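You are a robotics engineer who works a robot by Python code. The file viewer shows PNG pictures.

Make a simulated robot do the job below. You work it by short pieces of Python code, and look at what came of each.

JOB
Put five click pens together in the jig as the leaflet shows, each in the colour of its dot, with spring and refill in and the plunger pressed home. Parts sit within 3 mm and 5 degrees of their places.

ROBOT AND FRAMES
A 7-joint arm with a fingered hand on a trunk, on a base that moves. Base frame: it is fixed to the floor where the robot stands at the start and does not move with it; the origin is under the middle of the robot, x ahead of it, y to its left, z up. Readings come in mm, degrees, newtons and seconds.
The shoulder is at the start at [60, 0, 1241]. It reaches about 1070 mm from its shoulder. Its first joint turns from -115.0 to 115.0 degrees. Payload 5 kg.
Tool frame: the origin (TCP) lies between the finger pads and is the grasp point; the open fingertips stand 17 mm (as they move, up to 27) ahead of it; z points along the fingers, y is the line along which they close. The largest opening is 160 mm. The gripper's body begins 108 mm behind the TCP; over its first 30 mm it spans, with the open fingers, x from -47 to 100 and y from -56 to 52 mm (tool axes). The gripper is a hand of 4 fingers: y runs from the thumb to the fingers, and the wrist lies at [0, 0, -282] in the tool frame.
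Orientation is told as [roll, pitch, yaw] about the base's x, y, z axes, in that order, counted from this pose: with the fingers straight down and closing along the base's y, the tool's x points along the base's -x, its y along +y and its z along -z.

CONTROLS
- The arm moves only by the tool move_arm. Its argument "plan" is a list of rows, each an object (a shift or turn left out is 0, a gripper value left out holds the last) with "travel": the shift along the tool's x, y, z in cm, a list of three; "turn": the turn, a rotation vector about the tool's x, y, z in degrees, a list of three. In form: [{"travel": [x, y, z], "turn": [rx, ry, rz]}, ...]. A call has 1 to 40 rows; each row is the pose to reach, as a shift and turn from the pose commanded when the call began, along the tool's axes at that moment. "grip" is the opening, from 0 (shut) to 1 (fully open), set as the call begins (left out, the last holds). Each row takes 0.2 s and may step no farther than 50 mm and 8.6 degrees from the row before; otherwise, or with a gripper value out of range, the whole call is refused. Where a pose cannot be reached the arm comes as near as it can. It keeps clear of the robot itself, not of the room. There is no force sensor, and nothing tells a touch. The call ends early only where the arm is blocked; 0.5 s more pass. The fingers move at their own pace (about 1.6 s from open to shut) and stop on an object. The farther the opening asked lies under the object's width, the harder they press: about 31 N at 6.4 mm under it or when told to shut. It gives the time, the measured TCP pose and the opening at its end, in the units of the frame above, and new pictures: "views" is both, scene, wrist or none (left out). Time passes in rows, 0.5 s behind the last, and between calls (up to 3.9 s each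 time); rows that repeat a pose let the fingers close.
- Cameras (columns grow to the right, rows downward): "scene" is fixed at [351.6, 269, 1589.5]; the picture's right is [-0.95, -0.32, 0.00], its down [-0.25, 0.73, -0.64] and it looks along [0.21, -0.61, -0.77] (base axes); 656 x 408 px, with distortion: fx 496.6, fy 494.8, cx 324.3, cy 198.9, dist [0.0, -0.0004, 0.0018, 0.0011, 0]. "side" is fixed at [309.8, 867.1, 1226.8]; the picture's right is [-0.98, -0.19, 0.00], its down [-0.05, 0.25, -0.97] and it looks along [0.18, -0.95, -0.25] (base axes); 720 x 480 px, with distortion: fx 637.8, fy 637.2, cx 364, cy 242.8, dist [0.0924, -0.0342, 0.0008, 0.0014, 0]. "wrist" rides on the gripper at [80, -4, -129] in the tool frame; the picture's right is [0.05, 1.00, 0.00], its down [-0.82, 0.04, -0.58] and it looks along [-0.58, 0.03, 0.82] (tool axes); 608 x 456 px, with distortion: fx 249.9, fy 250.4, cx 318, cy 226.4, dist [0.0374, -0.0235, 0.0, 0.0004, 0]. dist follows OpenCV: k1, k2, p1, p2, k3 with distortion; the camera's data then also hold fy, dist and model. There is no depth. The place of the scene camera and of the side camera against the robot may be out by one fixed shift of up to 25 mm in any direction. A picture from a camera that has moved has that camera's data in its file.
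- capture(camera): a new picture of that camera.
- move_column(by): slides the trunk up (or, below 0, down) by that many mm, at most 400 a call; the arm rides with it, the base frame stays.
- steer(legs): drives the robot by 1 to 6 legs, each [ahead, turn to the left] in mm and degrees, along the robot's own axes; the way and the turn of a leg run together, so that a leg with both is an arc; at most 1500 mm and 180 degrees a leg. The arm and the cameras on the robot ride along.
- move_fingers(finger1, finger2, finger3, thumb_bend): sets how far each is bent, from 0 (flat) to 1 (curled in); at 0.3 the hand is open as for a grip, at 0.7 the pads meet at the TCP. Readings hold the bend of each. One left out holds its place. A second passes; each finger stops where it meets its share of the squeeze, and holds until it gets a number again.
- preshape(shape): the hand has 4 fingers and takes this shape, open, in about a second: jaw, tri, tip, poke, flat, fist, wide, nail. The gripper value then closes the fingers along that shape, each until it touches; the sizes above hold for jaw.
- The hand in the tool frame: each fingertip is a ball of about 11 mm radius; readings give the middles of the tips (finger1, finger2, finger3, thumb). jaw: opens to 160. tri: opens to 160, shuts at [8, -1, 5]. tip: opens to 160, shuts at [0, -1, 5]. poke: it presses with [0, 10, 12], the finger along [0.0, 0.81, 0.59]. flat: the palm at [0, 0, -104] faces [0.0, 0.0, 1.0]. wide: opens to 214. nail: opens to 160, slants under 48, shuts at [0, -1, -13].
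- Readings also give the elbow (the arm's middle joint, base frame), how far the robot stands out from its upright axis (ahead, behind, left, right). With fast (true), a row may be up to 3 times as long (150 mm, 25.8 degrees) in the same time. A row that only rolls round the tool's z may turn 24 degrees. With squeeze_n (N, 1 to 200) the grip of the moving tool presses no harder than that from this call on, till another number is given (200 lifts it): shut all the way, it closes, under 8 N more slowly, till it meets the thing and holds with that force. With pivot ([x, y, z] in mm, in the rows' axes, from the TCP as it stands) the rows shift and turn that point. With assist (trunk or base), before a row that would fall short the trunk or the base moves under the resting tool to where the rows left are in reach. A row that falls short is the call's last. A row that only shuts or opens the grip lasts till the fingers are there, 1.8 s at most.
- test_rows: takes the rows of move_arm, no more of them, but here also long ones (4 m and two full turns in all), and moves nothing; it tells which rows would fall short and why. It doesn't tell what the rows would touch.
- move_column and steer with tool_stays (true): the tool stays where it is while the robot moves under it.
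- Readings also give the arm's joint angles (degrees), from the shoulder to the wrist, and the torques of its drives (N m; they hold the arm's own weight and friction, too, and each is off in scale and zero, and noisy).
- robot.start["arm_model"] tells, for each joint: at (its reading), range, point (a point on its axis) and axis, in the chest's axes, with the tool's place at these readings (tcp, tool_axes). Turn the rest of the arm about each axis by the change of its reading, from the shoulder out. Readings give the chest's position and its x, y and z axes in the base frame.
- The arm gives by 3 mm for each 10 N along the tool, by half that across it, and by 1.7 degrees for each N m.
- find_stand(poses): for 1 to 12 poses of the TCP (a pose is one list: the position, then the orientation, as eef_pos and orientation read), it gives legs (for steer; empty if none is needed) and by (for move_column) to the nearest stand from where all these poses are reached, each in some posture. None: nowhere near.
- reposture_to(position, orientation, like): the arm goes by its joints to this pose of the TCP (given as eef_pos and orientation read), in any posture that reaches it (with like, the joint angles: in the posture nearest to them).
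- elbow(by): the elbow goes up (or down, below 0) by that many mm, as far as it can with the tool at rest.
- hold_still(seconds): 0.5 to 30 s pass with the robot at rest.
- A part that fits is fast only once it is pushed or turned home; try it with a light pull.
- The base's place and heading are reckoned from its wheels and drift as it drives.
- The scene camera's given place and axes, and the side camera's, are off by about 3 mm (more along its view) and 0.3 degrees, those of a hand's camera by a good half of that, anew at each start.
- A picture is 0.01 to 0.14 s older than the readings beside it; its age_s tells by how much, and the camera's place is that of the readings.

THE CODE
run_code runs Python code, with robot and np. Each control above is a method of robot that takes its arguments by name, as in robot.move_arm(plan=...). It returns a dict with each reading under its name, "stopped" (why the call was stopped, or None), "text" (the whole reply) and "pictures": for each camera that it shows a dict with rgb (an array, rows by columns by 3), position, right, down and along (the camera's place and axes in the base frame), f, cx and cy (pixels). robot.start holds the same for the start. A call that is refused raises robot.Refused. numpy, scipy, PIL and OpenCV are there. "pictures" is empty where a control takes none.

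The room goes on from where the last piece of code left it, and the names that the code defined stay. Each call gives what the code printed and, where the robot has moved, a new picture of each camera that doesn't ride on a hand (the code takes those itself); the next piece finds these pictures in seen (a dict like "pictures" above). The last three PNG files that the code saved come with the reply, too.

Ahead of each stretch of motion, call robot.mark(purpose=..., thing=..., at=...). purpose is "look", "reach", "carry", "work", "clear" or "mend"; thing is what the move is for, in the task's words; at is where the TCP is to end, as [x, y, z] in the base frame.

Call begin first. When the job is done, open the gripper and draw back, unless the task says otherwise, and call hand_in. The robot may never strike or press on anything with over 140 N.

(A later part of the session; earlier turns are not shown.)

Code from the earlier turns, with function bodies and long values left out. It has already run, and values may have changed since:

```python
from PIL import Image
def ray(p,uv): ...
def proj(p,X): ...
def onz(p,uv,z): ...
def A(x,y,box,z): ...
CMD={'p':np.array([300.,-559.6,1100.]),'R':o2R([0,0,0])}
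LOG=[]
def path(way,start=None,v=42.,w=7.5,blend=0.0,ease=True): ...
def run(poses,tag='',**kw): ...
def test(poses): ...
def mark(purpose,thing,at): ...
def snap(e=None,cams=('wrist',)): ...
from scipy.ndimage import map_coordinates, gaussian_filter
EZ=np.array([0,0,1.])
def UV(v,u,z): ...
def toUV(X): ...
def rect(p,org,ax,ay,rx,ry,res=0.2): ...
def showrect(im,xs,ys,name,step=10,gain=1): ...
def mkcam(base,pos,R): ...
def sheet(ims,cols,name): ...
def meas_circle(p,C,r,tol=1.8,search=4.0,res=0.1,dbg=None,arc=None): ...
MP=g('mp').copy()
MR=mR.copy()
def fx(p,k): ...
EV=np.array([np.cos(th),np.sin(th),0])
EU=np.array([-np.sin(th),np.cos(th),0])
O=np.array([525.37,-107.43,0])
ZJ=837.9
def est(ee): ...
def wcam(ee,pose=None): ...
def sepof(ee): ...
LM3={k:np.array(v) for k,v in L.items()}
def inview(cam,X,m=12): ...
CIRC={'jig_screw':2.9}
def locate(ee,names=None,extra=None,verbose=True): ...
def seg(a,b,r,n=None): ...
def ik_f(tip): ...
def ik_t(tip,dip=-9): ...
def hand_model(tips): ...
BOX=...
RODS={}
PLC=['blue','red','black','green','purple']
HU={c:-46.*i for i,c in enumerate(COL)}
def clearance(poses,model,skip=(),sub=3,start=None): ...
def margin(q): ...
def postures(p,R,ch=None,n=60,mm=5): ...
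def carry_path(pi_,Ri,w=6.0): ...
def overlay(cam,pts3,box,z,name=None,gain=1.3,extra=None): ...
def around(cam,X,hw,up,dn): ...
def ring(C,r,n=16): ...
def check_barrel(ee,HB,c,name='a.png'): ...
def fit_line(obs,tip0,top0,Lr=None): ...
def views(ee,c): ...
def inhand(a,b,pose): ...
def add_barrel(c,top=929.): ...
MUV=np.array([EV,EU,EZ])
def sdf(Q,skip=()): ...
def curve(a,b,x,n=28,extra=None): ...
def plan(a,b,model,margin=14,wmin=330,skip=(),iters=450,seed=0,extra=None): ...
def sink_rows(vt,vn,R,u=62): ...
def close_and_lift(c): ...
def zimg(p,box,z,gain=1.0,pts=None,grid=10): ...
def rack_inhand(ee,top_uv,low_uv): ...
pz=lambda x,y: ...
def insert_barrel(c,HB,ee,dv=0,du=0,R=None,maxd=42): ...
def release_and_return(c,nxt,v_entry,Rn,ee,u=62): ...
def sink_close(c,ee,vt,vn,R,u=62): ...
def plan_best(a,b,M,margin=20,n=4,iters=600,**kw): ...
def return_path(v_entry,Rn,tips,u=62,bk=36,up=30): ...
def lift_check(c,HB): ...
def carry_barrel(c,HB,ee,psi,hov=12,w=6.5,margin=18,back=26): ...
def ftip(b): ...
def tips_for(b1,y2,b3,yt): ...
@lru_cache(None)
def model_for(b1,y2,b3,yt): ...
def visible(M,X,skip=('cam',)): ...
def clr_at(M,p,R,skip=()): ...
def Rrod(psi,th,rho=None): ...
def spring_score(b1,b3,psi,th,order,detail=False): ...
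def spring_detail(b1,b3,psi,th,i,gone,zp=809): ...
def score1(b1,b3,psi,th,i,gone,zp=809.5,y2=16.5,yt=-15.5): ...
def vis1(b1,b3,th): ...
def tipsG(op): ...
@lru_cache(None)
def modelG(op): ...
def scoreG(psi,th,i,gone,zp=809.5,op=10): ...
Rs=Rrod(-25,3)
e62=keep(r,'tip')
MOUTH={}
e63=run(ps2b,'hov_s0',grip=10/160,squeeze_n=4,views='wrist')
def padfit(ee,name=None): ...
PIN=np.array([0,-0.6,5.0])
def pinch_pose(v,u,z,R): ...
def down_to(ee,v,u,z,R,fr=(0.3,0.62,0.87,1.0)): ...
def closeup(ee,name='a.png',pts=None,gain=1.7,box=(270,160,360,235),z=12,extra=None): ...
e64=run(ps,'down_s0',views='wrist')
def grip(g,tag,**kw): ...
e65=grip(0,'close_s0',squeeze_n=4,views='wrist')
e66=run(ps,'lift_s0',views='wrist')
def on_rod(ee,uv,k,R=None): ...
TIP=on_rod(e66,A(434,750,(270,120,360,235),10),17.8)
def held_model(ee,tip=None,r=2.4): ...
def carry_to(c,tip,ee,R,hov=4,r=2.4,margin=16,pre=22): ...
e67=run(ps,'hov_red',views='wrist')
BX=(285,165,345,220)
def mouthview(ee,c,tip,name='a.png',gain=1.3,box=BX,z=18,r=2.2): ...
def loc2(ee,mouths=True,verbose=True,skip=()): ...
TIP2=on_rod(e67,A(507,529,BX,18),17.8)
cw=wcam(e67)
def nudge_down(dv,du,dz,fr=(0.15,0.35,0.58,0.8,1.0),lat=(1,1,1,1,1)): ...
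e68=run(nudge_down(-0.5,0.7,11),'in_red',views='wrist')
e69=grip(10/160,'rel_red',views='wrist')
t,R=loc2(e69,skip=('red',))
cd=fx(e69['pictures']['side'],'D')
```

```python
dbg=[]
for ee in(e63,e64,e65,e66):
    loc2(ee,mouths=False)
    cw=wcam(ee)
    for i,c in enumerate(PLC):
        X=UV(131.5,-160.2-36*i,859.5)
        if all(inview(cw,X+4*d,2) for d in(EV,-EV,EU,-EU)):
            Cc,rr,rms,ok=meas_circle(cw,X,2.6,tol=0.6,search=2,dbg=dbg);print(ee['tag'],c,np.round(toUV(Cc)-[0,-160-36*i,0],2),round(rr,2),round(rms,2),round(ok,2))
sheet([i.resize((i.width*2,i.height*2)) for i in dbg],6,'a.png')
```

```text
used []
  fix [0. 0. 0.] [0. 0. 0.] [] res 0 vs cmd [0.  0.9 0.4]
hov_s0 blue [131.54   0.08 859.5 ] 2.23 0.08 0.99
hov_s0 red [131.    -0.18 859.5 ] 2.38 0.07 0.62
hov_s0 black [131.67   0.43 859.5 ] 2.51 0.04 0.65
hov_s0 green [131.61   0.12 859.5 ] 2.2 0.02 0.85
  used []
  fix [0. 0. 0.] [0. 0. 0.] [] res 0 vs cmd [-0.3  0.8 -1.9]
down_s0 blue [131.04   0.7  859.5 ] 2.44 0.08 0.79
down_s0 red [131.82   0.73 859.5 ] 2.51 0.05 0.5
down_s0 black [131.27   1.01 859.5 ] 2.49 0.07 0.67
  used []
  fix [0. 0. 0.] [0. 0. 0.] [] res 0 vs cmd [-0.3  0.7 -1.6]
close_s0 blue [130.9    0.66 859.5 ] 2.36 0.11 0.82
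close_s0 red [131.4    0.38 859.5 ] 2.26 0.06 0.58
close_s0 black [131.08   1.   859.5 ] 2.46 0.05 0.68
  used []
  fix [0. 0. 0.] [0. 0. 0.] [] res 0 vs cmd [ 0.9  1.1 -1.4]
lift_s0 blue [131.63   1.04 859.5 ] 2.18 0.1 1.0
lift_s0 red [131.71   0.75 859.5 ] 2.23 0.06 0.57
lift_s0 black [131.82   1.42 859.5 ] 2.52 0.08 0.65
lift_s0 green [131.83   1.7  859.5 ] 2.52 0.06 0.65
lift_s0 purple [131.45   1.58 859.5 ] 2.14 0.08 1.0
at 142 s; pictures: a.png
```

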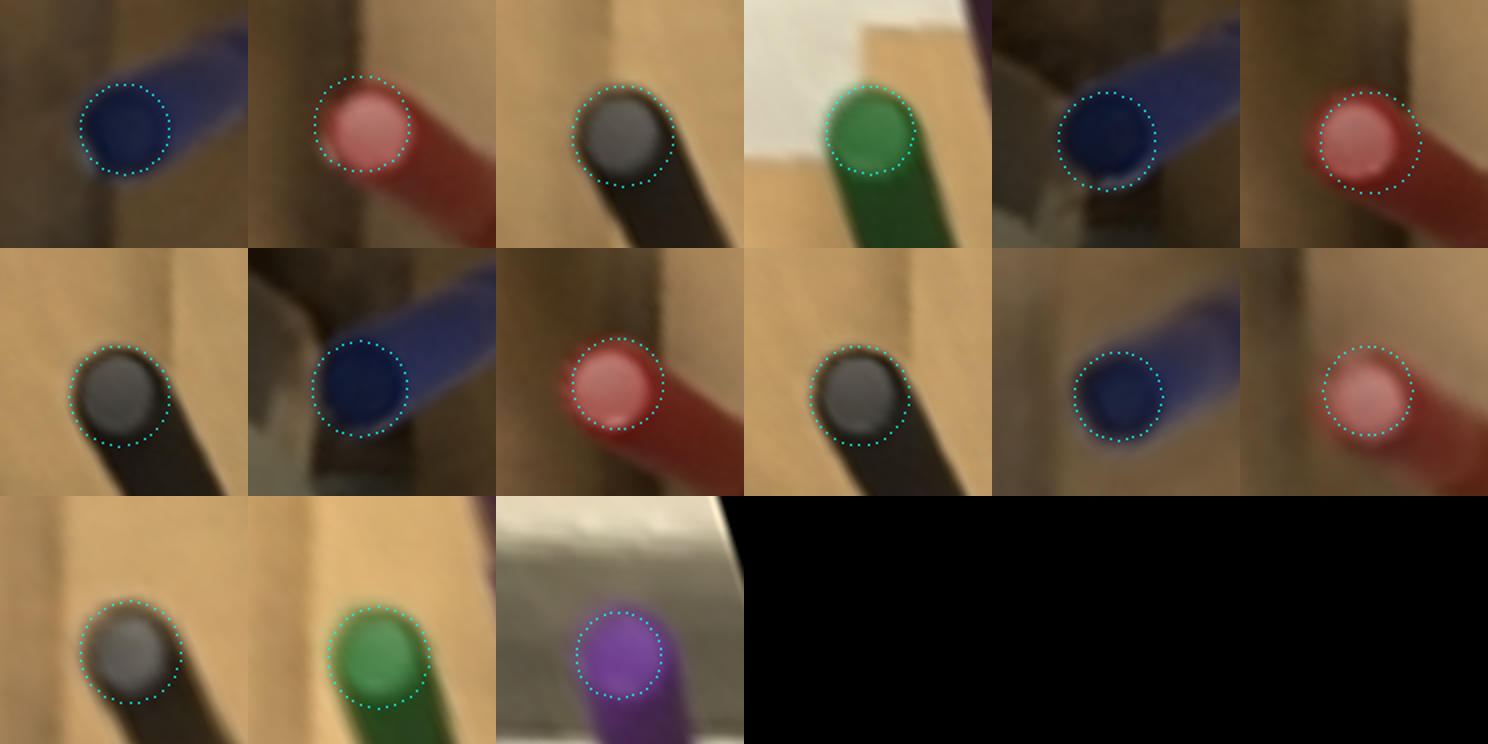

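```python
PTOP={c:UV(131.5,-160-36*i,859.5) for i,c in enumerate(PLC)}
for i,c in enumerate(PLC):RODS['p_'+c]=(131.5,-160-36*i,801,860,3)
SPR={i:(88.8,-160-36*i) for i in range(5)}
def loc2(ee,mouths=True,verbose=True,skip=()):
    ee.pop('pose',None);cam=wcam(ee,est(ee));ex=[];nm=[]
    L=[(k,LM3[k],CIRC[k],0.3,0.16,0.3,0.9,0.8) for k in CIRC if k[0] in'dj']
    if mouths:L+=[('m_'+c,MOUTH[c],3.17,0.2,0.1,0.35,0.9,0.8) for c in HU if c not in skip]
    L+=[('p_'+c,X,2.45,0.35,0.12,0.7,0.55,0.6) for c,X in PTOP.items() if np.linalg.norm(X-cam['position'])<190]
    for k,X,r_,tr,trms,sg,okm,tol in L:
        if not all(inview(cam,X+(r_+1)*d,2) for d in(EV,-EV,EU,-EU)):continue
        t,R=est(ee)
        if visible(hand_model_c(ee),R.T@(X-t))<r_*0.8:continue
        try:Cc,rr,rms,ok=meas_circle(cam,X,r_,tol=tol,search=2)
        except Exception:continue
        if abs(rr-r_)<tr and rms<trms and ok>okm:ex.append((X,proj(cam,Cc),sg));nm.append(k)
    if verbose:print('  used',nm)
    return locate(ee,names=['x'],extra=ex,verbose=verbose)
def hand_model_c(ee):
    if 'hm' not in ee:ee['hm']=hand_model(ee['fingertips'])
    return ee['hm']
def go_over(v,u,z,R,M,rise=22,pre=30,margin=15,skip=()):
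    p0=CMD['p'];p1=pinch_pose(v,u,z,R);a=(p0+[0,0,rise],CMD['R'])
    way=plan_best(a,(p1+[0,0,pre],R),M,margin=margin,n=2,iters=400,skip=skip)
    ps=path([(p0+[0,0,6],CMD['R'],10),(a[0],a[1],24)]+way+[(p1+[0,0,10],R,22),(p1,R,10)],v=40);print(len(ps));cl_=clearance(ps[2:-2],M,start=ps[1],skip=skip);rr=test(ps)
    return ps,cl_,'every row' in rr['text']
def springview(ee,i,name='a.png'):
    t,R=ee['pose'];P=[UV(*SPR[i],z) for z in(789,810.3)]
    overlay(wcam(ee),[t+R@PIN],(280,150,350,220),14,name,gain=1.7,extra=np.r_[ring(P[0],2.2,8),ring(P[1],2.2,8)]);print('pinch',np.round(toUV(t+R@PIN)-[*SPR[i],0],2))
def to_spring(i):
    ps,cl_,ok=go_over(*SPR[i],825,Rs,modelG(10))
    if ok and cl_>8:
        mark('reach','spring',pinch_pose(*SPR[i],807,Rs));ee=run(ps,'hov_s%d'%i,views='wrist');loc2(ee);springview(ee,i);return ee
e70=to_spring(1)
```

```text
best len 245 clr 14.8 wrist 471
11
  clear: [('th-p_blue', 13.4, 6), ('f2-clip_blue', 14.7, 2), ('f2-clip_green', 15.0, 0), ('f3-clip_black', 15.8, 4), ('f2-b_green', 16.2, 0), ('th-clip_red', 17.1, 0)]
every row is in reach
t 144.8 pos [592.7, -310.6, 829.9] ori [5.4, 3.0, 149.2] w 10.2 stop None | cmd [ 593.8 -311.3  830. ] dR 0.11
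   tips [[30.1, 124.7, -14.5], [-0.2, 15.3, 5.9], [-30.0, 124.8, -14.9], [0.0, -18.1, 4.1]] bend [0.01, 0.68, 0.01, 0.68] q [17.2, 58.7, -14.9, 87.9, 3.5, 37.8, 75.4]
  used ['p_blue', 'p_red', 'p_black', 'p_green', 'p_purple']
  fix [ 0.34 -1.48  0.11] [ 0.  0. -0.] [] res 1.7 vs cmd [-0.5 -0.8 -0.1]
pinch [ -0.51  -0.79 824.94]
at 145 s; pictures: scene, side, a.png
```

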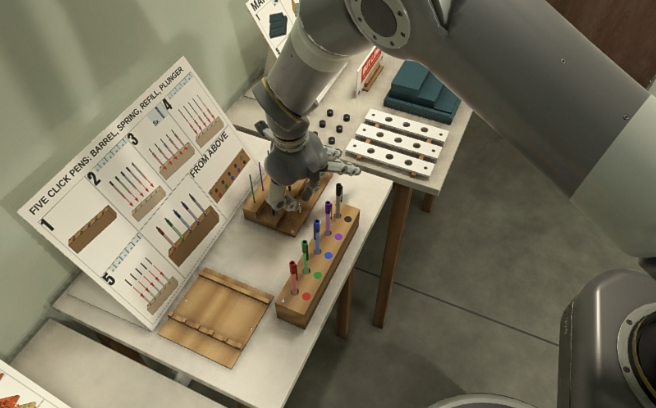

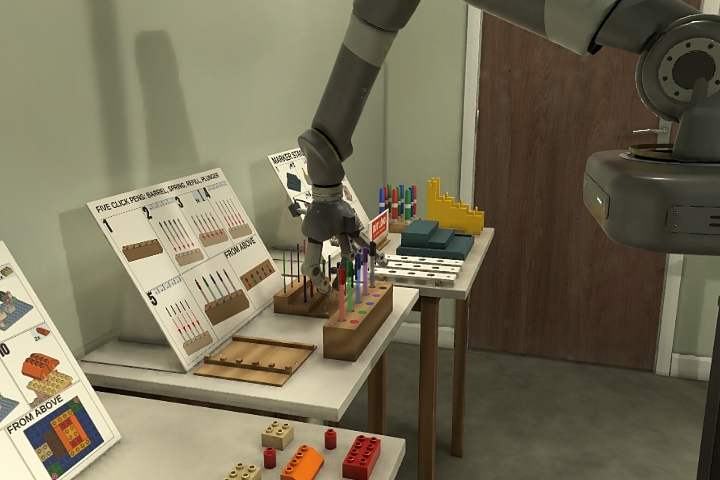

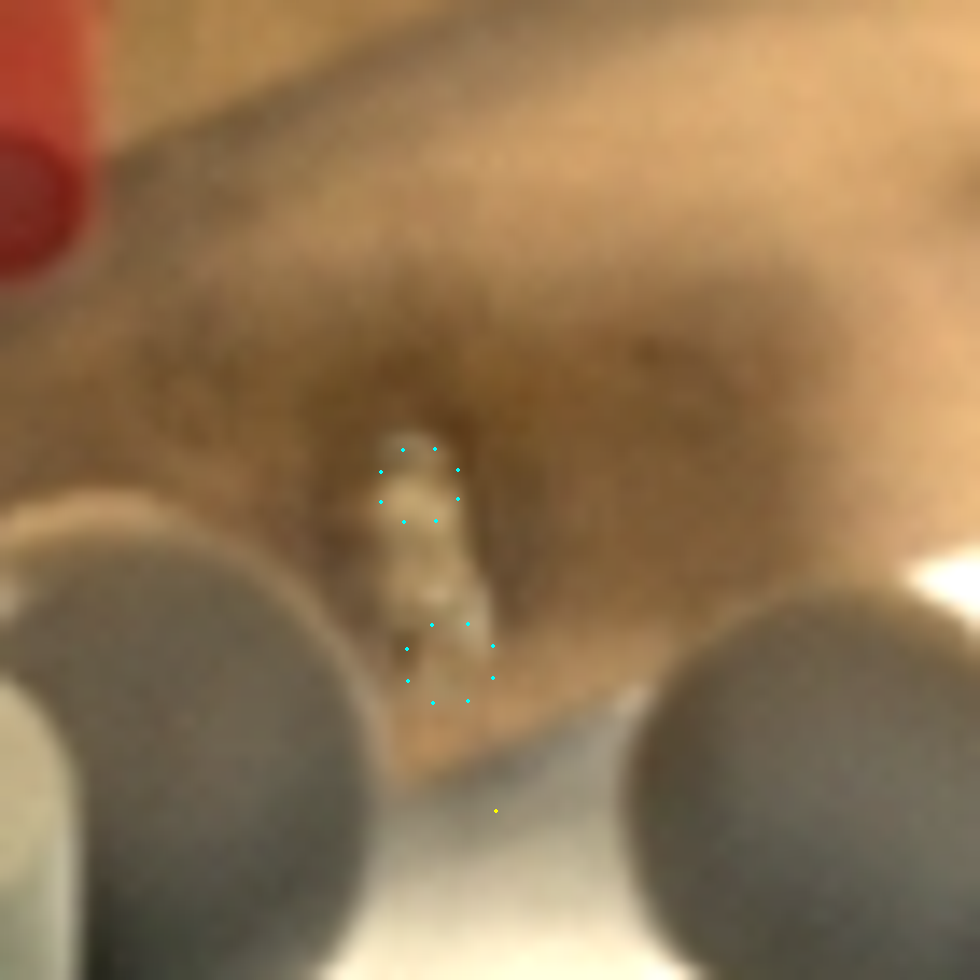

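```python
def take_spring(i,ee,dv=0.,du=0.,z=807.8):
    ps=down_to(ee,SPR[i][0]+dv,SPR[i][1]+du,z,Rs)
    a=run(ps,'down_s%d'%i,views='wrist');t,R=loc2(a);off=toUV(t+R@PIN)-[SPR[i][0]+dv,SPR[i][1]+du,0];print('pinch',np.round(off,2))
    I1=closeup(a,None,extra=[UV(SPR[i][0]+dv,SPR[i][1]+du,z_) for z_ in(789,800,810.5)],gain=1.8,box=(285,175,345,230),z=12)
    if abs(off[:2]@[0.906,-0.423])>1.4 or abs(off[:2]@[0.423,0.906])>1.8 or off[2]>808.3:
        I1.save('a.png');print('not closing');return a,a
    b=grip(0,'close_s%d'%i,squeeze_n=4,views='wrist');loc2(b);print('sep',sepof(b))
    sheet([I1,closeup(b,None,gain=1.8,box=(285,175,345,230),z=12)],2,'a.png');return a,b
e71,e72=take_spring(1,e70,0.6,0)
```

```text
t 145.8 pos [596.3, -310.0, 810.6] ori [5.3, 2.8, 149.2] w 10.2 stop None | cmd [ 594.4 -311.4  812.8] dR 0.29
   tips [[30.1, 124.7, -14.5], [-0.2, 15.3, 5.9], [-30.0, 124.8, -14.9], [0.0, -18.1, 4.1]] bend [0.01, 0.68, 0.01, 0.68] q [17.3, 60.9, -14.6, 86.6, 4.2, 36.7, 75.8]
  used ['p_blue', 'p_red', 'p_black', 'p_green']
  fix [-0.54 -0.92  0.75] [ 0.   -0.01 -0.01] [] res 2.2 vs cmd [ 0.8  1.2 -1.2]
pinch [  0.78   1.19 806.63]
t 146.9 pos [596.3, -310.1, 810.9] ori [5.3, 3.0, 149.1] w 1.5 stop None | cmd [ 594.4 -311.4  812.8] dR 0.24
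   tips [[29.6, 117.3, -7.7], [0.1, 10.7, 5.8], [-29.9, 116.5, -7.6], [0.1, -12.3, 3.8]] bend [0.09, 0.7, 0.09, 0.7] q [17.3, 60.9, -14.6, 86.7, 4.2, 36.7, 75.8]
  used ['p_blue', 'p_red', 'p_green']
  fix [-0.37 -1.09  0.6 ] [ 0.01 -0.01  0.  ] [] res 0.7 vs cmd [ 1.   0.9 -1. ]
sep 23.08679276123039
at 147 s; pictures: scene, side, a.png
```

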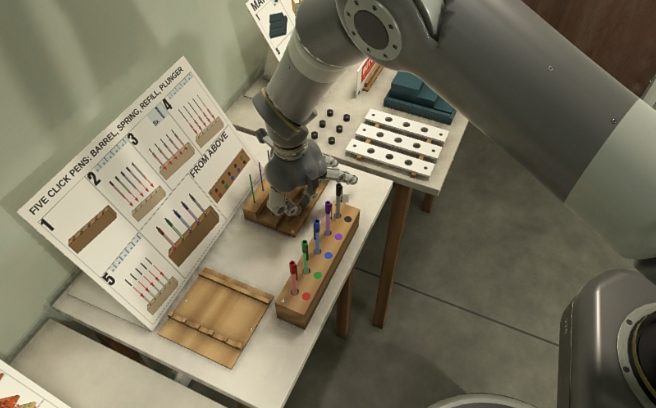

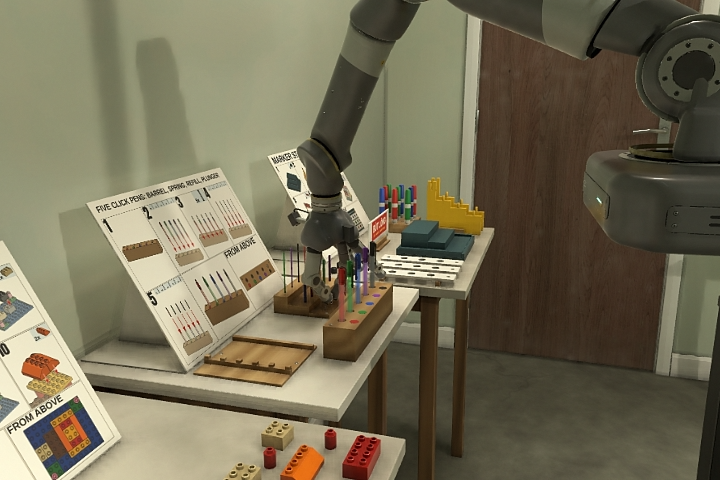

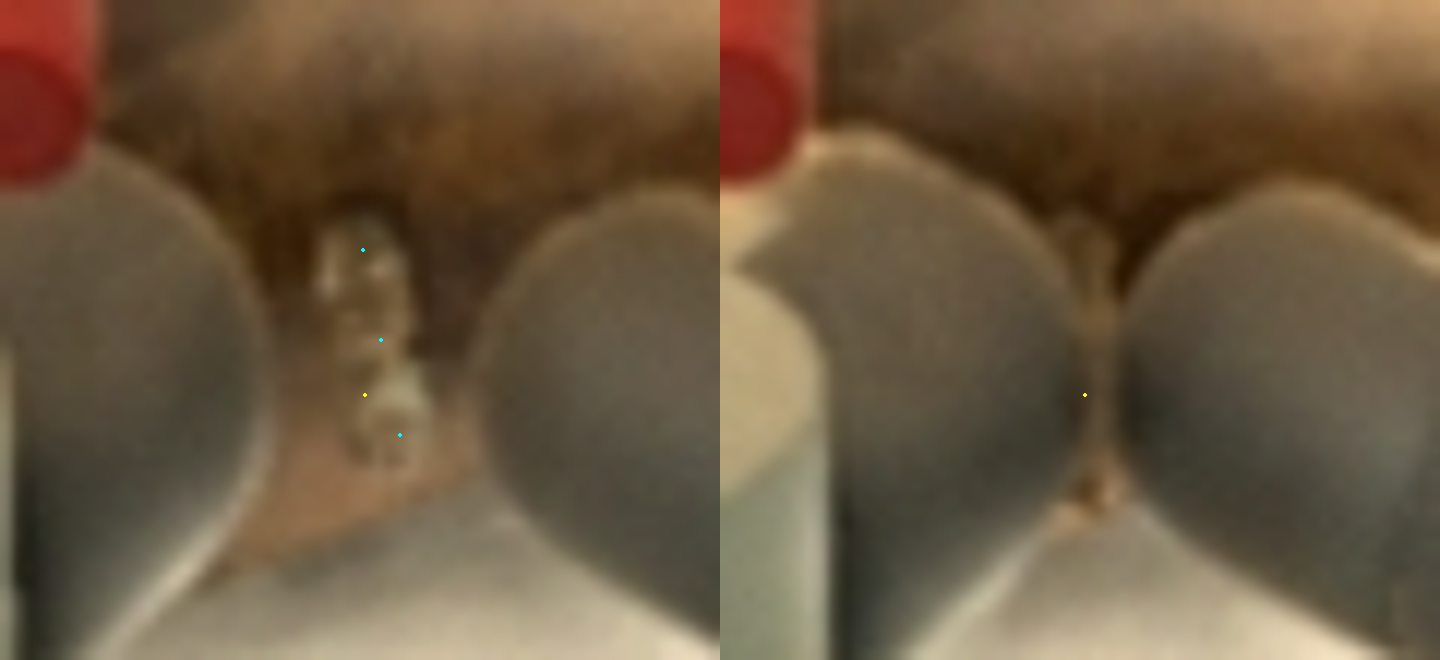

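```python
BL=(290,170,340,225)
def lift_spring(i,c):
    mark('carry','spring',MOUTH[c]+[0,0,16])
    ps=[(CMD['p']+[0,0,z],CMD['R']) for z in(2,5,10,17,30,48,62)]
    ee=run(ps,'lift_s%d'%i,views='wrist');t,R=loc2(ee);RODS.pop('s%d'%i,None)
    I1=closeup(ee,None,extra=[t+R@PIN-EZ*k for k in(-4,9,17.8)],gain=1.3,box=BL,z=16)
    sheet([I1,zimg(ee['pictures']['wrist'],(260,110,390,230),7,gain=1.2,grid=0)],2,'a.png');return ee
e73=lift_spring(1,'green')
```

```text
t 148.8 pos [595.2, -309.5, 873.3] ori [5.3, 3.0, 149.1] w 0.0 stop None | cmd [ 594.4 -311.4  874.8] dR 0.24
   tips [[30.5, 105.8, -1.2], [0.2, 6.7, 5.2], [-29.3, 105.9, -1.5], [-0.2, -9.0, 3.3]] bend [0.18, 0.71, 0.19, 0.7] q [15.9, 54.0, -16.4, 89.4, 2.3, 41.8, 74.2]
  used ['p_blue', 'p_red', 'p_black', 'p_green', 'p_purple']
  fix [-0.11 -1.32  0.45] [-0.02 -0.   -0.02] [] res 2.2 vs cmd [ 1.2  1.2 -0.6]
at 149 s; pictures: scene, side, a.png
```

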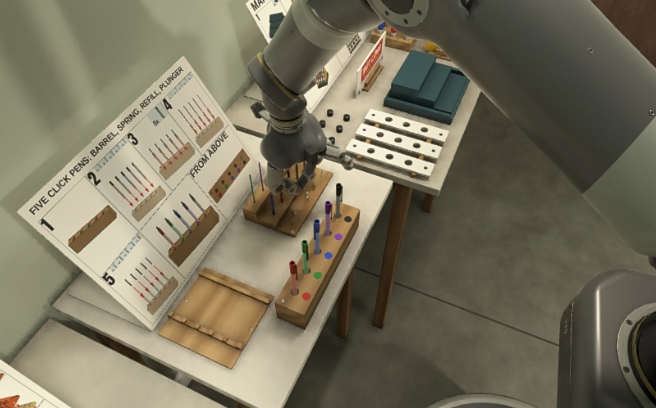

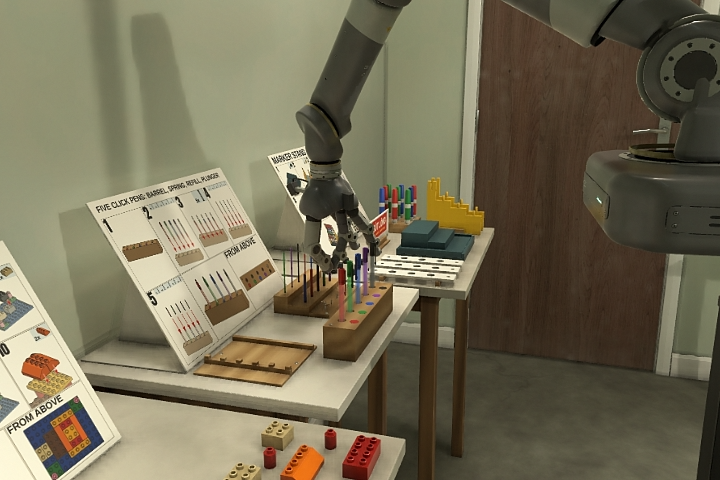

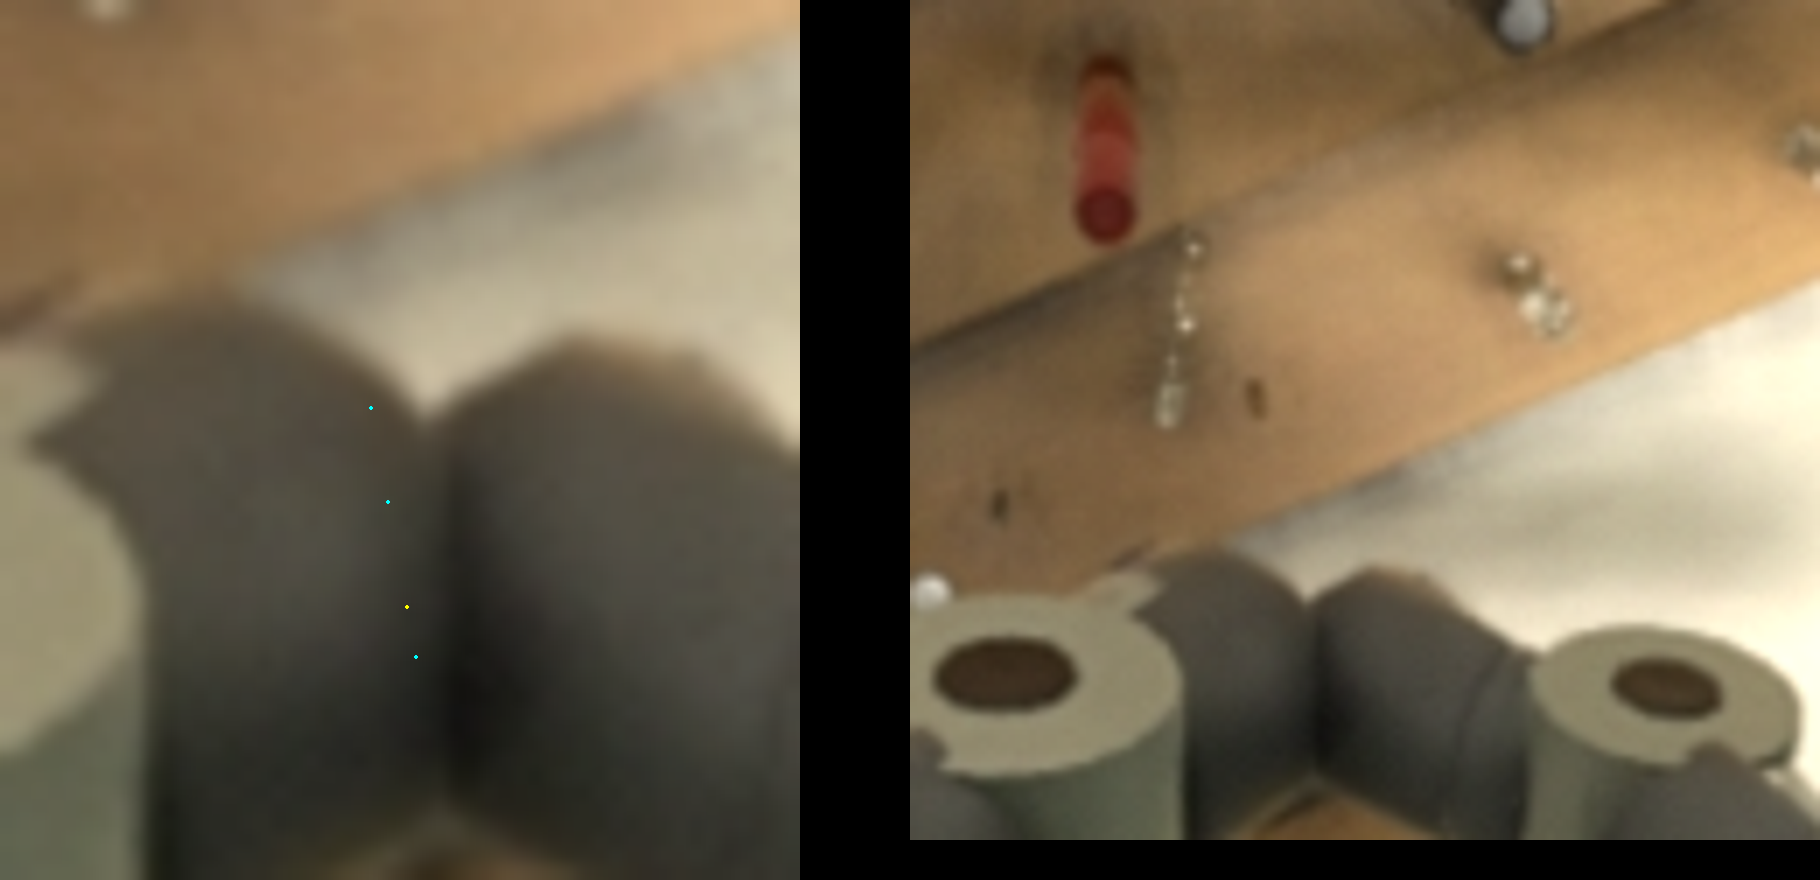

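```python
def enh(ee,box,z,lo=None,hi=None):
    a=ee['pictures']['wrist']['rgb'][box[1]:box[3],box[0]:box[2]].astype(float);lo=np.percentile(a,1) if lo is None else lo;hi=np.percentile(a,80) if hi is None else hi
    a=np.clip((a-lo)/(hi-lo),0,1)**0.8*255;return Image.fromarray(a.astype(np.uint8)).resize(((box[2]-box[0])*z,(box[3]-box[1])*z),Image.LANCZOS)
b=(303,186,329,222)
sheet([enh(e,b,14) for e in(e64,e65,e66,e71,e72)],5,'a.png')
cw=wcam(e73);im,xs,ys=rect(cw,UV(0,0,790.7),EV,EU,(60,130),(-240,-150),0.1);showrect(im,xs,ys,'b.png',step=5,gain=1.4)
for uv in((1194,238),(1166,418)):print(np.round(toUV(onz(cw,A(uv[0]-910,uv[1],(260,110,390,230),7),790.7)),1))
```

```text
[ 110.  -196.7  790.7]
[  91.4 -184.2  790.7]
at 149 s; pictures: a.png, b.png
```

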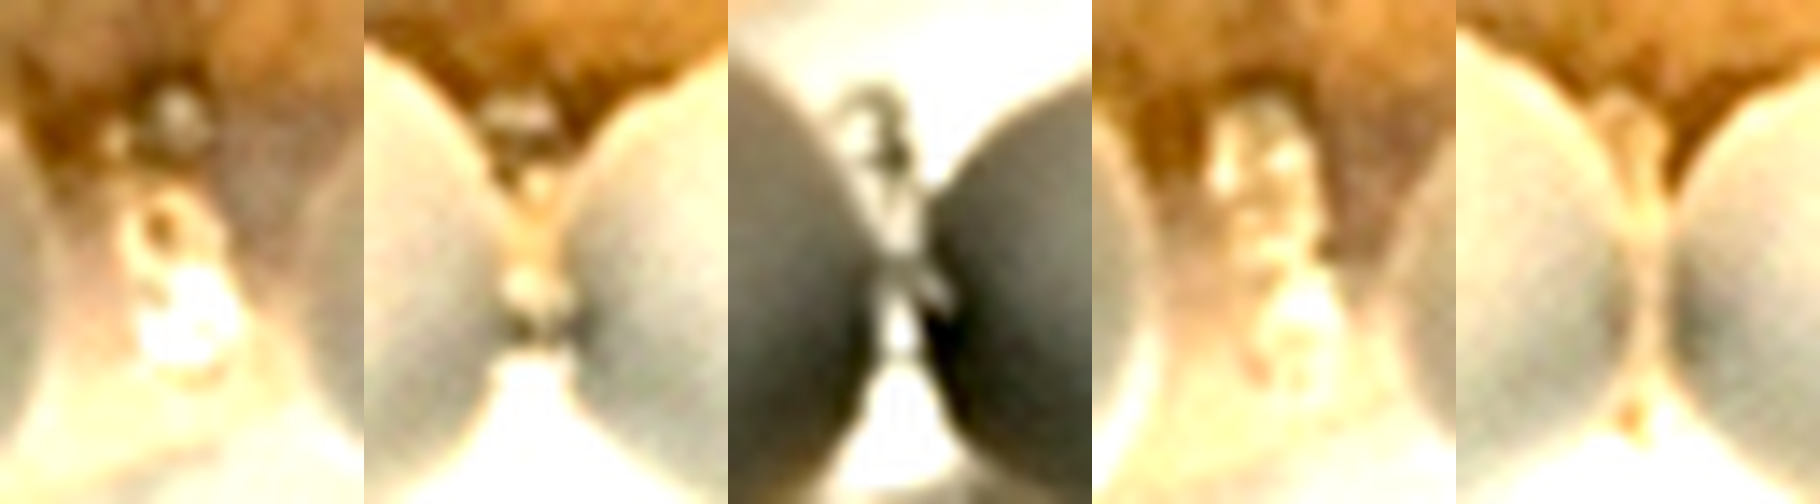

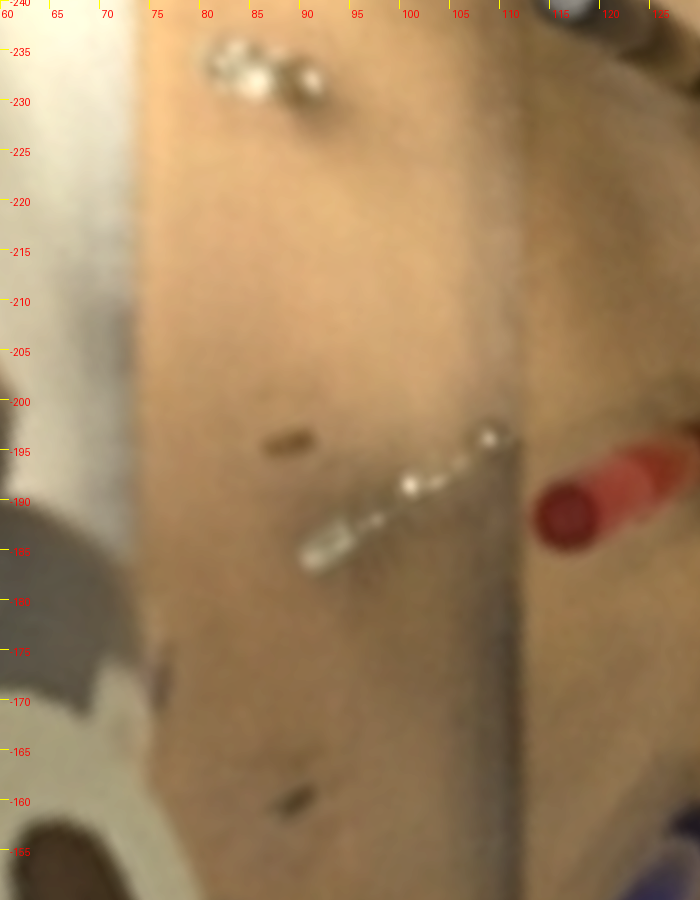

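```python
e0=LOG[0];print(list(e0['pictures']),e0['eef_pos'],e0['orientation'])
ims=[zimg(e0['pictures']['wrist'],(190,170,450,300),4,gain=1.3)]
t,R=est(e0)
for k,n in(('side','D'),('scene','S')):
    if k in e0['pictures']:
        c=fx(e0['pictures'][k],n);ims.append(overlay(c,[t+R@np.array(x) for x in e0['fingertips']],around(c,t,50,45,20),10))
sheet(ims,2,'a.png')
cw=wcam(e73)
for z,rng in((801,(100,125)),(788.5,(60,85))):
    im,xs,ys=rect(cw,UV(0,0,z),EV,EU,rng,(-290,-215),0.1);g=np.abs(np.gradient(gaussian_filter(im.astype(float).mean(2),2),axis=1)).mean(0);print(z,xs[g.argmax()])
cw=wcam(e63)
im,xs,ys=rect(cw,UV(0,0,788.5),EV,EU,(80,110),(-150,-125),0.1);g=np.abs(np.gradient(gaussian_filter(im.astype(float).mean(2),2),axis=0)).mean(1);print('end',ys[g.argmax()])
```

```text
['wrist'] [594.0, -52.5, 914.6] [-0.2, 0.1, 84.1]
801 114.59999999999917
788.5 72.50000000000017
end -132.00000000000102
at 149 s; pictures: none, as the robot has not moved
```

```python
ct=mkcam(e0['pictures']['wrist'],MP,MR)
def jpts(ee):
    tp=ee['fingertips'];J,a=ik_f(np.array(tp[1][1:]));K,b=ik_t(np.array(tp[3][1:]))
    return np.array([np.r_[11,j] for j in J[1:3]]+[np.r_[0,J[3]]]+[np.r_[13,j] for j in K[1:3]]+[np.r_[0,K[3]]])
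overlay(ct,jpts(e0),(150,170,500,310),5,'a.png',gain=1.4)
snap(e73,('side','scene'));t,R=e73['pose']
cd=fx(e73['pictures']['side'],'D');cs=fx(e73['pictures']['scene'],'S')
P=[t+R@np.array(x) for x in e73['fingertips']]
sheet([overlay(cd,P,around(cd,t,45,50,20),10),overlay(cs,P,around(cs,t,45,50,20),10)],2,'b.png')
```

```text
at 149 s; pictures: a.png, b.png
```

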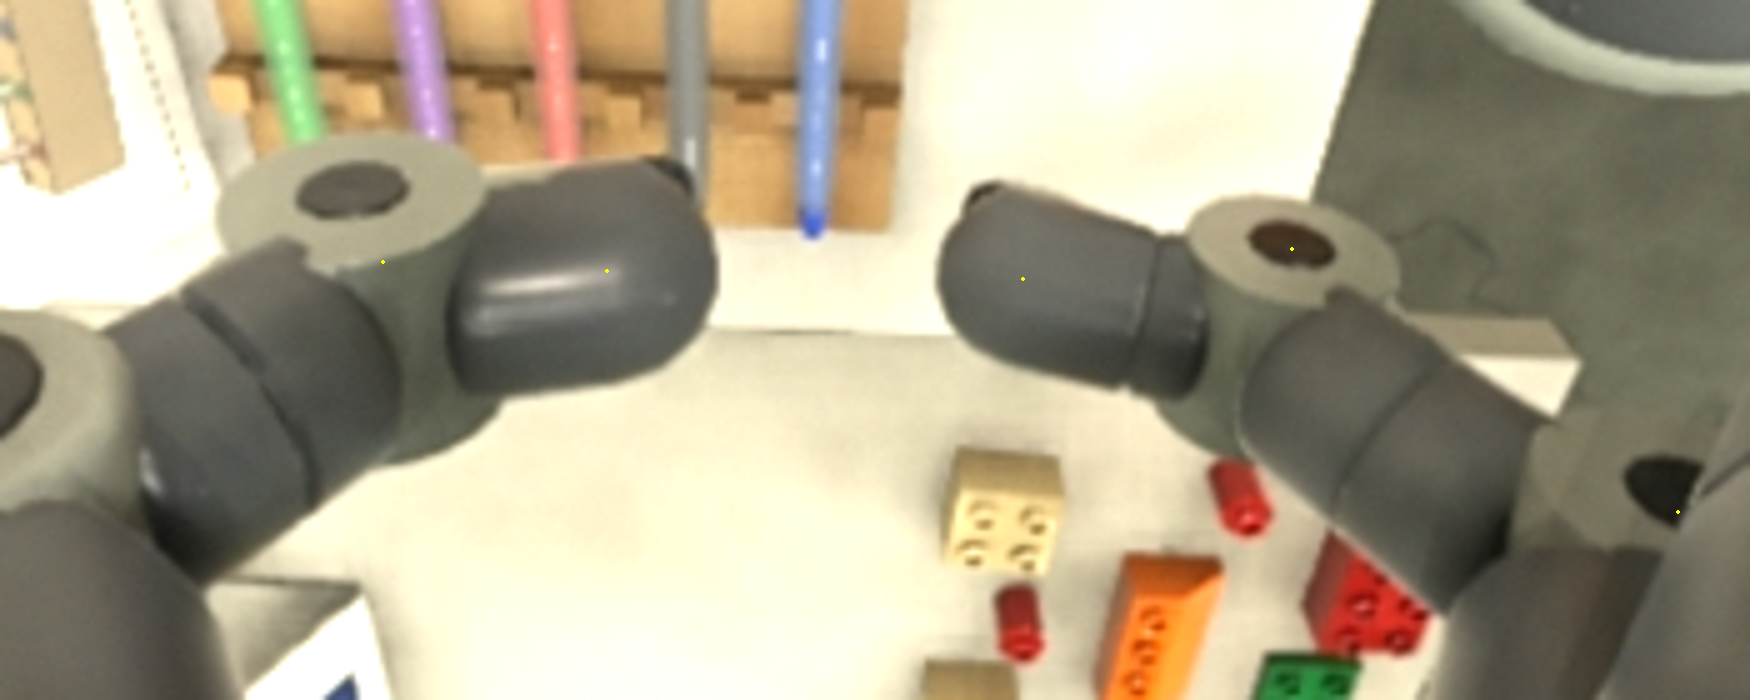

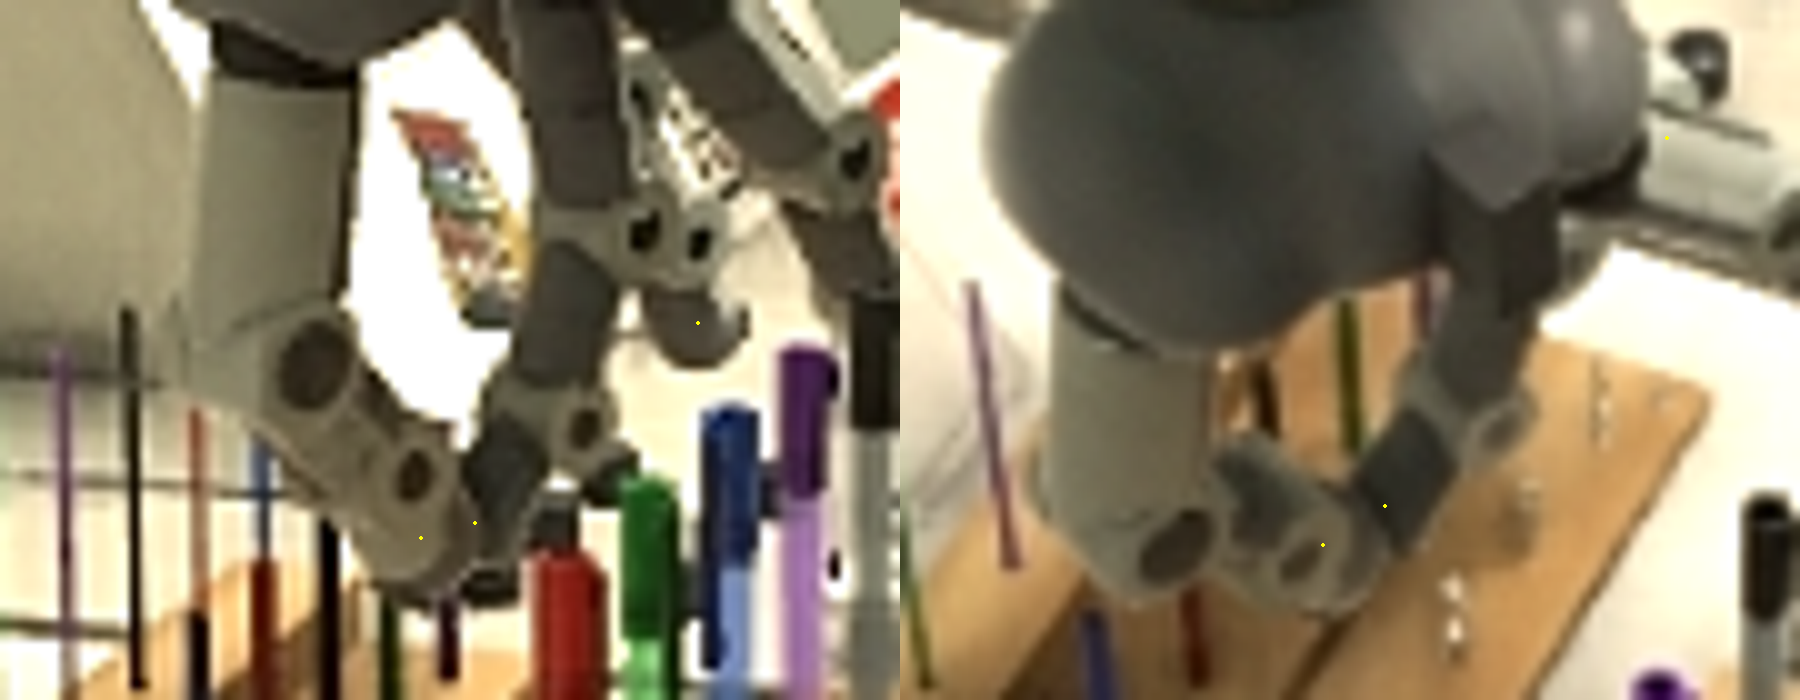

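```python
bb=(150,170,500,310)
def on_x(cam,uv,x):
    o,v=ray(cam,uv);return o+v*(x-o[0])/v[0]
for x in(11,13,15):print(x,'thumb DIP',np.round(on_x(ct,A(352,190,bb,5),x),1),'finger DIP',np.round(on_x(ct,A(1292,244,bb,5),x),1))
ctt=mkcam(e63['pictures']['wrist'],MP,MR)
for x in(11,13,15):print(x,'tip mode thumb DIP',np.round(on_x(ctt,(647/2.5-.5,514/2.5-.5),x),1),'PIP',np.round(on_x(ctt,(443/2.5-.5,604/2.5-.5),x),1),'finger DIP',np.round(on_x(ctt,(953/2.5-.5,521/2.5-.5),x),1))
print(np.round(ik_t(np.array([-18.2,3.9]))[0],1),np.round(ik_f(np.array([14.5,5.9]))[0],1),np.round(ik_f(np.array([21.6,-12.6]))[0],1))
for x in(0,4,6):print('nail',x,np.round(on_x(ct,A(685,170,bb,5),x),1),np.round(on_x(ct,A(975,188,bb,5),x),1))
sheet([zimg(e0['pictures']['wrist'],(255,190,305,235),16,gain=1.8),zimg(e0['pictures']['wrist'],(330,190,380,235),16,gain=1.8)],2,'a.png')
```

```text
11 thumb DIP [ 11.  -49.5 -17.6] finger DIP [ 11.   47.  -20.1]
13 thumb DIP [ 13.  -48.2 -20.8] finger DIP [ 13.   45.6 -23.3]
15 thumb DIP [ 15.  -46.8 -24. ] finger DIP [ 15.   44.1 -26.4]
11 tip mode thumb DIP [ 11.  -30.9 -13.5] PIP [ 11.  -58.4 -45.5] finger DIP [ 11.   34.9 -10.8]
13 tip mode thumb DIP [ 13.  -30.1 -16.8] PIP [ 13.  -56.8 -47.9] finger DIP [ 13.   33.8 -14.2]
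15 tip mode thumb DIP [ 15.  -29.2 -20.2] PIP [ 15.  -55.2 -50.3] finger DIP [ 15.   32.7 -17.6]
[[ -37.  -109. ]
 [ -56.   -50. ]
 [ -30.5  -17.9]
 [ -18.2    3.9]] [[  35.  -109. ]
 [  49.7  -49.8]
 [  34.1  -11.9]
 [  14.5    5.9]] [[  35.  -109. ]
 [  66.7  -56.9]
 [  46.7  -21. ]
 [  21.6  -12.6]]
nail 0 [  0.  -18.5   8.2] [ 0.  17.9  7. ]
nail 4 [  4.  -17.7   1.4] [ 4.  16.9  0.2]
nail 6 [  6.  -17.3  -2. ] [ 6.  16.4 -3.2]
at 149 s; pictures: a.png
```

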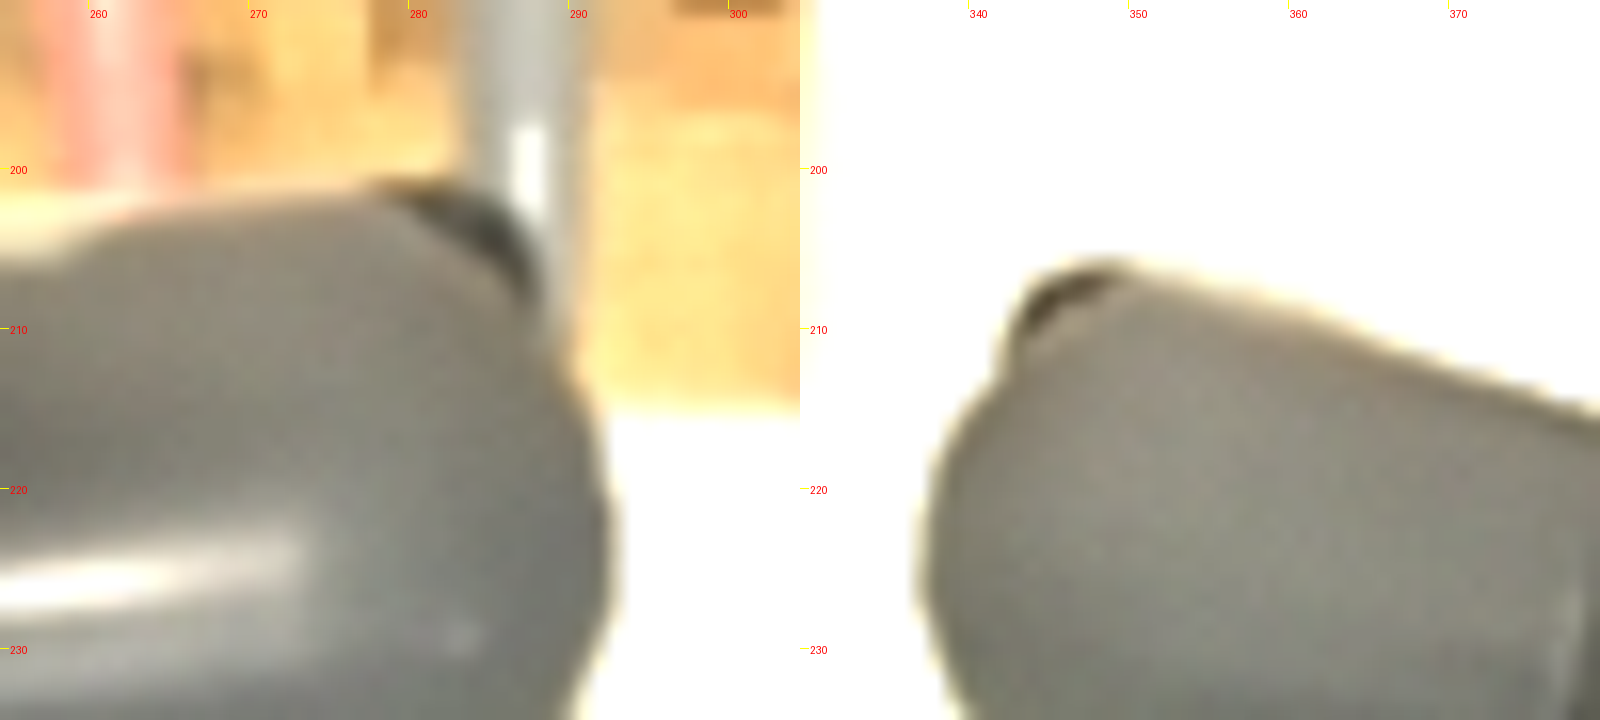

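```python
BOX['st1']=([72.5,-328,782],[189,-132,788.5]);BOX['st2']=([114.6,-328,782],[189,-132,801]);BOX['st3']=([158,-328,782],[189,-132,816.5])
def nail_model(op):
    M=dict(modelG(10));d=(24-op)/2
    ft=np.array([0,21.6-d,-12.6]);fd=np.array([0,46.7-d*0.9,-21]);fp=np.array([0,66.7-d*0.55,-56.5]);fm=np.array([0,35,-109.])
    tt=np.array([0,-24.8+d,-14.2]);td=np.array([0,-48.3+d*0.9,-21]);tp=np.array([0,-69+d*0.55,-56]);tm=np.array([0,-37,-109.])
    M['f2']=np.array(seg(fm,fp,12.5)+seg(fp,fd,11.5)+seg(fd,ft,10.5));M['th']=np.array(seg(tm,tp,15)+seg(tp,td,13.5)+seg(td,tt,12.5))
    return M
MN=nail_model(15);SN=np.concatenate(list(MN.values()))
def nail_score(v,u,psi,rho,skip=('table',),z=782):
    R=Rrod(psi,0,rho);p=UV(v,u,z+0.5);Q=((SN[:,:3]@R.T+p)-O)@MUV.T
    return (sdf(Q,skip)-SN[:,3]).min()
vs=np.arange(40,190,15);us=np.arange(-120,-10,15)
for rho in(-3,):
  print('rows v, cols u',us)
  for v in vs:
    row=[]
    for u in us:
        sc=[nail_score(v,u,psi,rho)>2.5 for psi in range(-180,180,15)]
        ax_=[sc[k] or sc[k+12] for k in range(12)]
        row.append(''.join('#' if a else '.' for a in ax_))
    print('%3d'%v,' '.join(row))
print('axis headings 0,15,..165')
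```

```text
rows v, cols u [-120 -105  -90  -75  -60  -45  -30  -15]
 40 ............ ............ ............ ............ ............ ............ ............ ............
 55 ............ ............ ............ ............ ............ ............ ............ ............
 70 ............ ............ ............ ............ #........... ............ ............ ............
 85 ............ ............ ............ ............ ............ ............ ............ ............
100 ............ ............ ...........# ............ ...........# ............ ............ ............
115 ............ ............ ............ ...........# ##........#. .#........#. ............ ............
130 ............ ............ ............ ............ ###.......## ###........# ............ ............
145 ............ ............ ............ ............ #..#........ ###......... ...#........ ............
160 ............ ............ ............ ...#........ ............ ###......... ...#........ ............
175 ............ ............ ............ ............ ............ .##......... ............ ............
axis headings 0,15,..165
at 149 s; pictures: none, as the robot has not moved
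```

```python
MN=nail_model(7);SN=np.concatenate(list(MN.values()))
for rho in(-8,):
  print('rows v, cols u',us)
  for v in vs:
    row=[]
    for u in us:
        sc=[nail_score(v,u,psi,rho)>3 for psi in range(-180,180,15)]
        ax_=[sc[k] or sc[k+12] for k in range(12)]
        row.append(''.join('#' if a else '.' for a in ax_))
    print('%3d'%v,' '.join(row))
print(LOG[1]['bend'],LOG[1]['fingertips'],LOG[2]['bend'],LOG[2]['fingertips'],LOG[1]['time'],LOG[2]['time'],LOG[0]['time'])
print(robot.start['fingertips'],robot.start['bend'],robot.start['shape'])
```

```text
rows v, cols u [-120 -105  -90  -75  -60  -45  -30  -15]
 40 ............ ............ ............ ............ ............ ............ ............ ............
 55 ............ ............ ............ ............ ............ ............ ............ ............
 70 ............ ............ ............ ............ ............ ............ ............ ............
 85 ............ ............ ............ ............ ............ ............ ............ ............
100 ............ ............ ............ ...........# ...........# ............ ............ ............
115 ............ ............ ............ ............ .#.......... ##........#. .##......... ............
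130 ............ ............ ............ ............ #.........## ###........# ###........# ............
145 ............ ............ ............ ............ ...#.....#.# ####.....#.# ####.......# ............
160 ............ ............ ............ ...#........ ...#.....#.. ####.....#.. ####........ ............
175 ............ ............ ............ ............ ..#......... ###......... ###......... ............
[0.39, 0.71, 0.39, 0.67] [[30.7, 69.1, 14.1], [0.4, 11.6, -1.1], [-30.2, 69.2, 14.0], [-0.3, -11.3, -2.9]] [0.85, 0.65, 0.85, 0.67] [[30.2, -20.6, -16.3], [0.8, 20.9, 5.4], [-29.2, -20.2, -16.3], [0.2, -19.2, 4.4]] 5.9 8.4 4.6
[[30.1, 89.7, 7.0], [0.6, 90.7, 6.9], [-29.9, 90.0, 7.2], [-0.3, -91.6, 4.3]] [0.3, 0.3, 0.3, 0.3] jaw
at 149 s; pictures: none, as the robot has not moved
```

```python
RODS['lying']=(100.5,-190.5,788,793,11.5)
p1=pinch_pose(SPR[2][0]+0.4,SPR[2][1],823,Rs);p0=CMD['p']
ps=path([((p0+p1)/2*[1,1,0]+[0,0,p0[2]-6],Rs,20),(p1+[0,0,28],Rs,20),(p1+[0,0,10],Rs,18),(p1,Rs,9)]);print(len(ps))
clearance(ps[:-2],held_model(e73));clearance(ps[:-1],modelG(10));test(ps)
clearance([(pinch_pose(*SPR[2],806.5,Rs),Rs)],modelG(10),start=ps[-1],skip=('s2','pin2'))
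mark('reach','spring',pinch_pose(*SPR[2],807,Rs))
e74=run(ps,'hov_s2',grip=10/160,views='wrist');loc2(e74);springview(e74,2)
```

```text
6
  clear: [('f2-s2', 12.3, 3), ('th-s2', 12.3, 3), ('th-p_red', 12.9, 3), ('th-p_blue', 21.6, 3), ('th-pin2', 22.0, 3), ('th-p_black', 22.9, 2)]
  clear: [('th-s2', 8.6, 4), ('th-p_red', 8.9, 4), ('f2-s2', 10.5, 4), ('th-p_blue', 12.4, 4), ('f2-s3', 14.9, 4), ('th-st2', 16.0, 4)]
every row is in reach
  clear: [('th-st1', 0.1, 0), ('f2-st1', 4.4, 0), ('f2-s3', 5.5, 0), ('th-st2', 6.0, 0), ('th-lying', 6.4, 0), ('th-table', 6.6, 0)]
t 150.4 pos [591.0, -346.5, 827.3] ori [5.3, 2.9, 149.2] w 9.9 stop None | cmd [ 590.6 -347.2  828. ] dR 0.23
   tips [[29.6, 123.5, -15.0], [0.3, 15.7, 5.4], [-29.8, 122.9, -14.2], [0.4, -18.0, 3.8]] bend [0.02, 0.68, 0.01, 0.68] q [20.2, 60.6, -15.3, 84.0, 3.7, 39.9, 71.7]
  used ['p_blue', 'p_red', 'p_black', 'p_purple']
  fix [ 0.85 -0.68  0.47] [-0.01  0.   -0.04] [] res 0.9 vs cmd [ 1.4  0.6 -0.3]
pinch [  1.83   0.58 822.68]
at 150 s; pictures: scene, side, a.png
```

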